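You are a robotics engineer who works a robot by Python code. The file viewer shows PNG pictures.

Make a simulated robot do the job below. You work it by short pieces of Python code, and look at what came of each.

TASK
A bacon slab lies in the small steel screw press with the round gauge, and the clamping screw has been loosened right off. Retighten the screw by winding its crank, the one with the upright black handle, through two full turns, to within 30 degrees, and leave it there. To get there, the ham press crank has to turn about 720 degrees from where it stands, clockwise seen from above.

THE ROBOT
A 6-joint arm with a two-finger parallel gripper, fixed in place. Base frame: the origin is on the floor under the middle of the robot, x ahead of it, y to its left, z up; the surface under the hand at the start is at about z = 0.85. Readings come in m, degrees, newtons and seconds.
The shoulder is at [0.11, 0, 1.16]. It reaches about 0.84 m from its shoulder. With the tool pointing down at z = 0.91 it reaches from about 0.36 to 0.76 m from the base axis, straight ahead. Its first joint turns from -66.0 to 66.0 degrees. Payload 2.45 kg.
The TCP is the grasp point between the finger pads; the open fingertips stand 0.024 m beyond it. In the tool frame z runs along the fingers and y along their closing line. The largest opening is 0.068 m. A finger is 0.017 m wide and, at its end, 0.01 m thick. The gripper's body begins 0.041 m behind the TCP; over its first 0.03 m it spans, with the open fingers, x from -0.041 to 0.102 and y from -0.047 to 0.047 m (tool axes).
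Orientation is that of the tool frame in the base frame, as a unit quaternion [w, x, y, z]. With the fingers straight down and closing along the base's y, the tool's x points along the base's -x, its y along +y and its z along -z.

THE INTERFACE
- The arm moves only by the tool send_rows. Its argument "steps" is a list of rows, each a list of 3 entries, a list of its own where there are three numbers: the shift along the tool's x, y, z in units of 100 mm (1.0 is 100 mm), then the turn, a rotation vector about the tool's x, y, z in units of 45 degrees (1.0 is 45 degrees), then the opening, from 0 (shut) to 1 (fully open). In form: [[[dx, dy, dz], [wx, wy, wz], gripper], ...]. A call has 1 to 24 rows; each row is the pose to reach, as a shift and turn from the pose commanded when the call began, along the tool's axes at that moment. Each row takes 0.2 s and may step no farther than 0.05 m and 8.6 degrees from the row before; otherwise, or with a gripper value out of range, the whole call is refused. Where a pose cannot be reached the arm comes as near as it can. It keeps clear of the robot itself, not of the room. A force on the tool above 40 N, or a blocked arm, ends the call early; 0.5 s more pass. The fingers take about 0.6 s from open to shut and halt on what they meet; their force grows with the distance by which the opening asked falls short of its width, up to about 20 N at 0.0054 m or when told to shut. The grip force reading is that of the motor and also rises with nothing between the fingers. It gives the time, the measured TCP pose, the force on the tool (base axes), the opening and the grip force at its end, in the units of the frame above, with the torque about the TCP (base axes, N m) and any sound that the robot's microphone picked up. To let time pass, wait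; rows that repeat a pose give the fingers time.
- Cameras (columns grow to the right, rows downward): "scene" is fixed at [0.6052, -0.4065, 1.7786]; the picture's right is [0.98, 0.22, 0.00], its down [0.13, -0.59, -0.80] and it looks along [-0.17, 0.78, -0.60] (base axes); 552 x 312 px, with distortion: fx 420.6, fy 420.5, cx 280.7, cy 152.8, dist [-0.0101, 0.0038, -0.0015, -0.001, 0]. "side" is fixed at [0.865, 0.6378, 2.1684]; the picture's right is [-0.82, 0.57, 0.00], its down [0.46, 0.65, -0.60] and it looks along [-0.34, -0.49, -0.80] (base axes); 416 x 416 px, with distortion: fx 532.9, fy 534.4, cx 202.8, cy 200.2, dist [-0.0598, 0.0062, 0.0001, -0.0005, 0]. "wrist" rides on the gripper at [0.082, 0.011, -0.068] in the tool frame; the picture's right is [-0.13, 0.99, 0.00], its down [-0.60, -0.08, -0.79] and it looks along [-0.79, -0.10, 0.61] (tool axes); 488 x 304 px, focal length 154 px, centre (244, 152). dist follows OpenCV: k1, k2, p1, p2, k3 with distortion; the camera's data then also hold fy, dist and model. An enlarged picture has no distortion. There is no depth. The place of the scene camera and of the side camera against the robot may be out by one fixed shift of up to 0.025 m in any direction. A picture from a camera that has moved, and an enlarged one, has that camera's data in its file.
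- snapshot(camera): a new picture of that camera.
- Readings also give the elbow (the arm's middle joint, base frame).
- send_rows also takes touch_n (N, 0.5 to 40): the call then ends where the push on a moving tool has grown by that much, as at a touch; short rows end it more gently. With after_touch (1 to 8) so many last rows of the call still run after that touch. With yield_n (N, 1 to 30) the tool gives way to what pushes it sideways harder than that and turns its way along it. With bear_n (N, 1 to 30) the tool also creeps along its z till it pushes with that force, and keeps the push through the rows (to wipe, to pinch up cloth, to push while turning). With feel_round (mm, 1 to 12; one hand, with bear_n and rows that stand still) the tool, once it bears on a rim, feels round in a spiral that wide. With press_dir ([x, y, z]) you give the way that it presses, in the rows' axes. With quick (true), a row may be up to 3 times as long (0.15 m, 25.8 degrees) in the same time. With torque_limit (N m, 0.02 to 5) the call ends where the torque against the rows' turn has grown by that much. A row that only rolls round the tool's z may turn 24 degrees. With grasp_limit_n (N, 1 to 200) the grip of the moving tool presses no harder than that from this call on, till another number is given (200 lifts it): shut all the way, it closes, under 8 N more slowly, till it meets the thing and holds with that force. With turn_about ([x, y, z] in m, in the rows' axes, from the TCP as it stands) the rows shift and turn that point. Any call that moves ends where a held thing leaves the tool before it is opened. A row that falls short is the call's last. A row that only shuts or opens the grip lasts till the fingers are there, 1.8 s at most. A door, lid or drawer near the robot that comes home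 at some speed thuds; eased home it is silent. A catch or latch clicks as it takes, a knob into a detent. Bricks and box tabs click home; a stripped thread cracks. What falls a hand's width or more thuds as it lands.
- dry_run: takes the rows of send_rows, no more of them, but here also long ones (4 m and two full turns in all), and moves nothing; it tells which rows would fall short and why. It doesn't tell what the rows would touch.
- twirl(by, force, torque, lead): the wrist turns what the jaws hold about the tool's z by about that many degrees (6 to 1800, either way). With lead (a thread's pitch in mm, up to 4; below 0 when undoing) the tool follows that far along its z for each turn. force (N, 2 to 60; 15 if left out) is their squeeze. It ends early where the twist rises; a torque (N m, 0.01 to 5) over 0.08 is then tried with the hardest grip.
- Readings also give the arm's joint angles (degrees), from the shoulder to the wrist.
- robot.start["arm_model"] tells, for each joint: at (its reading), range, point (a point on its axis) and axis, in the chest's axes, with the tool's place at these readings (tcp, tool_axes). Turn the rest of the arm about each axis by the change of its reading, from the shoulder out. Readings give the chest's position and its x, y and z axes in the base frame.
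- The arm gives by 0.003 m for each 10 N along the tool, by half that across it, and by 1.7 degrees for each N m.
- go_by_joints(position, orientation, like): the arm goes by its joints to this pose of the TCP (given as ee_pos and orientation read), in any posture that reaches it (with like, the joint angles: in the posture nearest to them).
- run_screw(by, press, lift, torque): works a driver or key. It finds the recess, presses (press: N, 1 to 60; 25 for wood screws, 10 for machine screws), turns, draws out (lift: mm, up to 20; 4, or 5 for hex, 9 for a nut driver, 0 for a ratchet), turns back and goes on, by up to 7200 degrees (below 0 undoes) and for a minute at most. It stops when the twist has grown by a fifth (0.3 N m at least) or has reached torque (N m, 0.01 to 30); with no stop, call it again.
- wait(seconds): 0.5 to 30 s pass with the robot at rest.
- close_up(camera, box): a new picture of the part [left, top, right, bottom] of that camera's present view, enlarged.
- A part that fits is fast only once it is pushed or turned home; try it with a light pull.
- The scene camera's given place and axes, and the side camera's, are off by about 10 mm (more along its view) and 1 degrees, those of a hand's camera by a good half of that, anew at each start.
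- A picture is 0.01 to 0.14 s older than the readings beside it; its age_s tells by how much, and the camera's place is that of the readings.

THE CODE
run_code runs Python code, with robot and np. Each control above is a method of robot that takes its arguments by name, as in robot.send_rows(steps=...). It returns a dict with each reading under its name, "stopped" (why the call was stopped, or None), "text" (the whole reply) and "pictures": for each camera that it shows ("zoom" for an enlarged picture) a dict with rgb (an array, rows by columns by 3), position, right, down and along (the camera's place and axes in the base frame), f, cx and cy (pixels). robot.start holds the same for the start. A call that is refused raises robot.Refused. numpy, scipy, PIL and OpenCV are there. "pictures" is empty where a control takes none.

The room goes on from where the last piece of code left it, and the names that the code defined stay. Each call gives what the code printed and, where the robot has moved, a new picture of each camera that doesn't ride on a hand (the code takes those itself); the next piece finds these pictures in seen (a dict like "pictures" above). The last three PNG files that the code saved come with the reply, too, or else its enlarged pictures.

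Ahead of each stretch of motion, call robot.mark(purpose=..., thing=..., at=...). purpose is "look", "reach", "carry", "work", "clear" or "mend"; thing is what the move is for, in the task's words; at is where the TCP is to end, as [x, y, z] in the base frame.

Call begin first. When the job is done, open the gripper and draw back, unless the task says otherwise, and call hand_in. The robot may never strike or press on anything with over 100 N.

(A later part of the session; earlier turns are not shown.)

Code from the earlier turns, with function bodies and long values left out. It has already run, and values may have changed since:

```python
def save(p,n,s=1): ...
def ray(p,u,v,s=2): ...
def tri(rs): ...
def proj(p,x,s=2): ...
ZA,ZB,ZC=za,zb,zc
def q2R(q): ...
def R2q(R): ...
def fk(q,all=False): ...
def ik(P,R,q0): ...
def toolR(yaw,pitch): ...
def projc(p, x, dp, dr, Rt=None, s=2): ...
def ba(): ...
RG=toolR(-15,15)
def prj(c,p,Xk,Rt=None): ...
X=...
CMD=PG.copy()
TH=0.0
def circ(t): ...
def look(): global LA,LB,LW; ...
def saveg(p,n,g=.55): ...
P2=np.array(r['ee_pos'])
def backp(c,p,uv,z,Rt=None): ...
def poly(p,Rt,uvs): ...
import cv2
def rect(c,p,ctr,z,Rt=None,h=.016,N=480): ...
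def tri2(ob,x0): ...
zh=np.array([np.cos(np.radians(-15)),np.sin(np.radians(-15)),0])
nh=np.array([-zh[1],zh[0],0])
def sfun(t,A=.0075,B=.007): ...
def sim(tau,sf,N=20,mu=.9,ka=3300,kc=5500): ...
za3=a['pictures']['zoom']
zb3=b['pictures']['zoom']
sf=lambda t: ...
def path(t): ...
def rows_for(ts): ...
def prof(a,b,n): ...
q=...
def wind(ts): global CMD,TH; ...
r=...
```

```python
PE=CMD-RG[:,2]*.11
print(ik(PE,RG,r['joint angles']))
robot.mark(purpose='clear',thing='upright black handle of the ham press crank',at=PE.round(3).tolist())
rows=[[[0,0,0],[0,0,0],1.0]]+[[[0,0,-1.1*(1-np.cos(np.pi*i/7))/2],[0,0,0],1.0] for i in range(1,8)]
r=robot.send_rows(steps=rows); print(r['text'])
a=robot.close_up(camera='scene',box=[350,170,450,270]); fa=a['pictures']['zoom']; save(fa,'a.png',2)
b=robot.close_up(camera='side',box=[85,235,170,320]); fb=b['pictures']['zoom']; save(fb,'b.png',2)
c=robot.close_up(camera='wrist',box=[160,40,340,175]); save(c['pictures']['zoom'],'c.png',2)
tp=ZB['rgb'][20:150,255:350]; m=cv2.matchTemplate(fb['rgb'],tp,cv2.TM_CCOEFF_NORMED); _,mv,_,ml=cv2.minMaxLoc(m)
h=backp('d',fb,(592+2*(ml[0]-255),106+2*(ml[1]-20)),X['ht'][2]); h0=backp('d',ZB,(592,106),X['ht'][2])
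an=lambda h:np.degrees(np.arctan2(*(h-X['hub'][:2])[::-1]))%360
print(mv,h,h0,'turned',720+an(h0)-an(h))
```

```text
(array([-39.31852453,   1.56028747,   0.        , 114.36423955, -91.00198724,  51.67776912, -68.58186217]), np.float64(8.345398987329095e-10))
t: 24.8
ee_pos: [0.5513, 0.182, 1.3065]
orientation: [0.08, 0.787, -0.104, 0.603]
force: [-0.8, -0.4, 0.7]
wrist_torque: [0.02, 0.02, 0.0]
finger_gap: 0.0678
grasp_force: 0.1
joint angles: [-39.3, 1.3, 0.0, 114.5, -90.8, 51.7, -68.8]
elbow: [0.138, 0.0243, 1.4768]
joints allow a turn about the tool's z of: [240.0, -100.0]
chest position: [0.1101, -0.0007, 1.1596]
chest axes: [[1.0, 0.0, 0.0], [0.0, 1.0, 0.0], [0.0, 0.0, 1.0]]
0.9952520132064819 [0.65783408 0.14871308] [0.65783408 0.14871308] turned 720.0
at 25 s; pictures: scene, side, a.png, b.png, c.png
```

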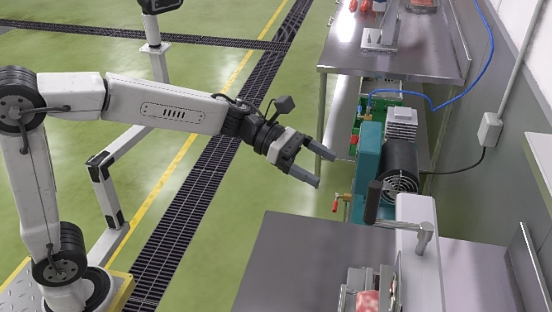

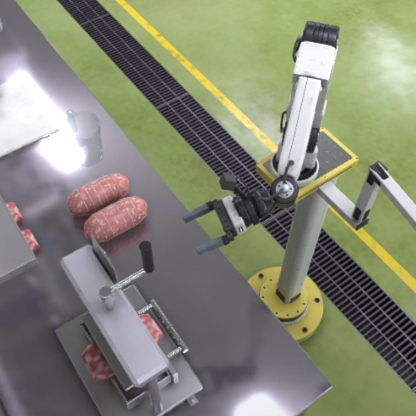

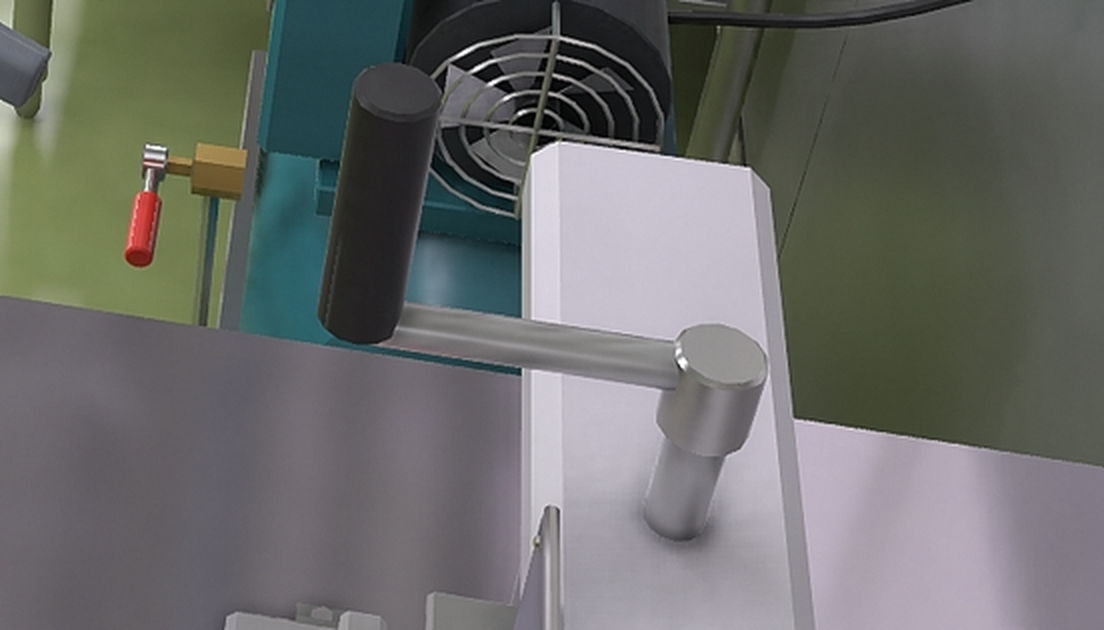

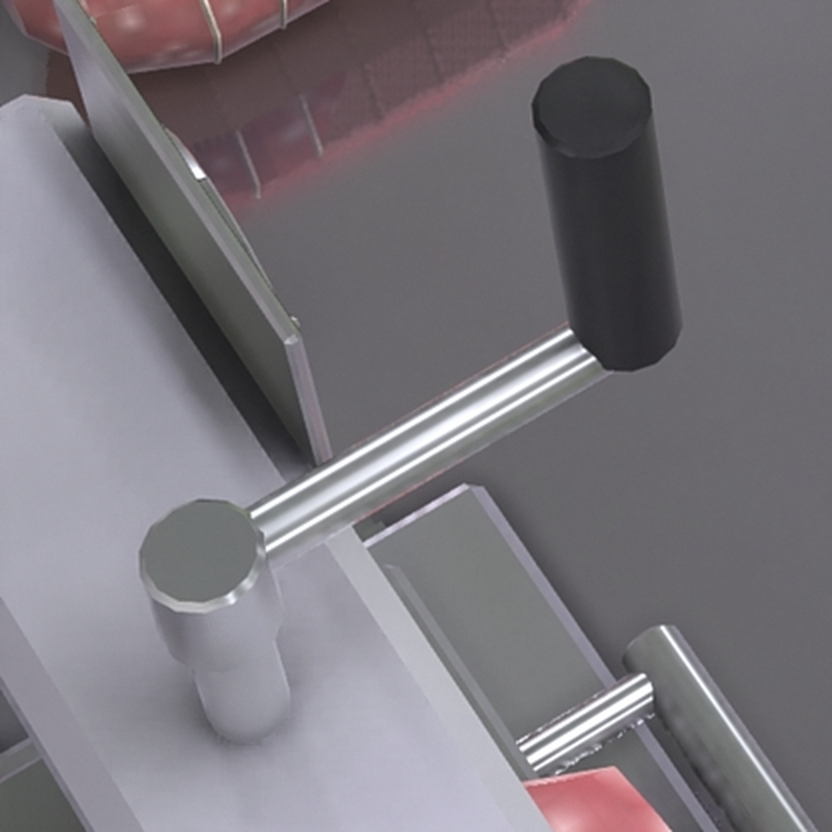

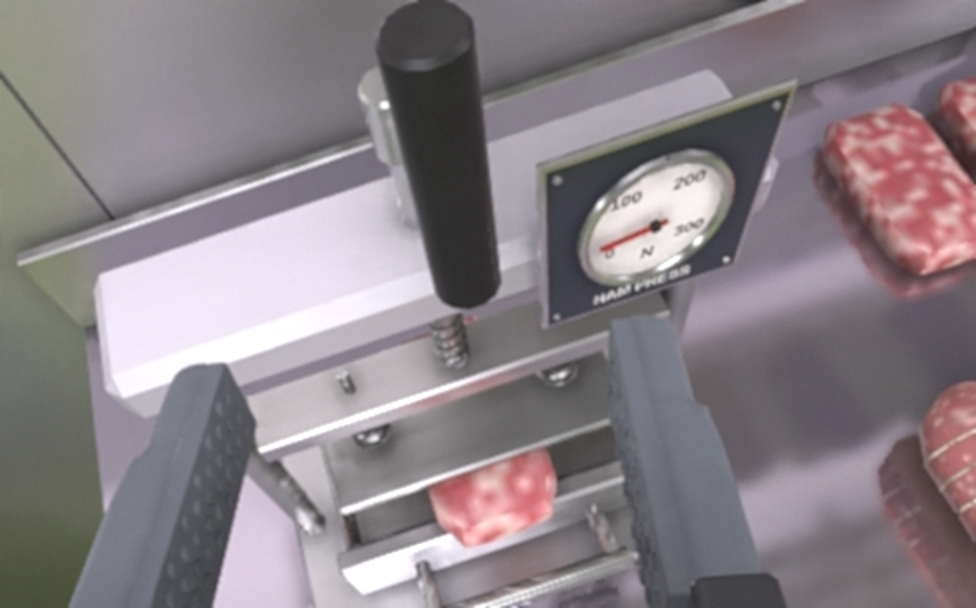

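Request:
hand_in()

```text
Handed in.
```

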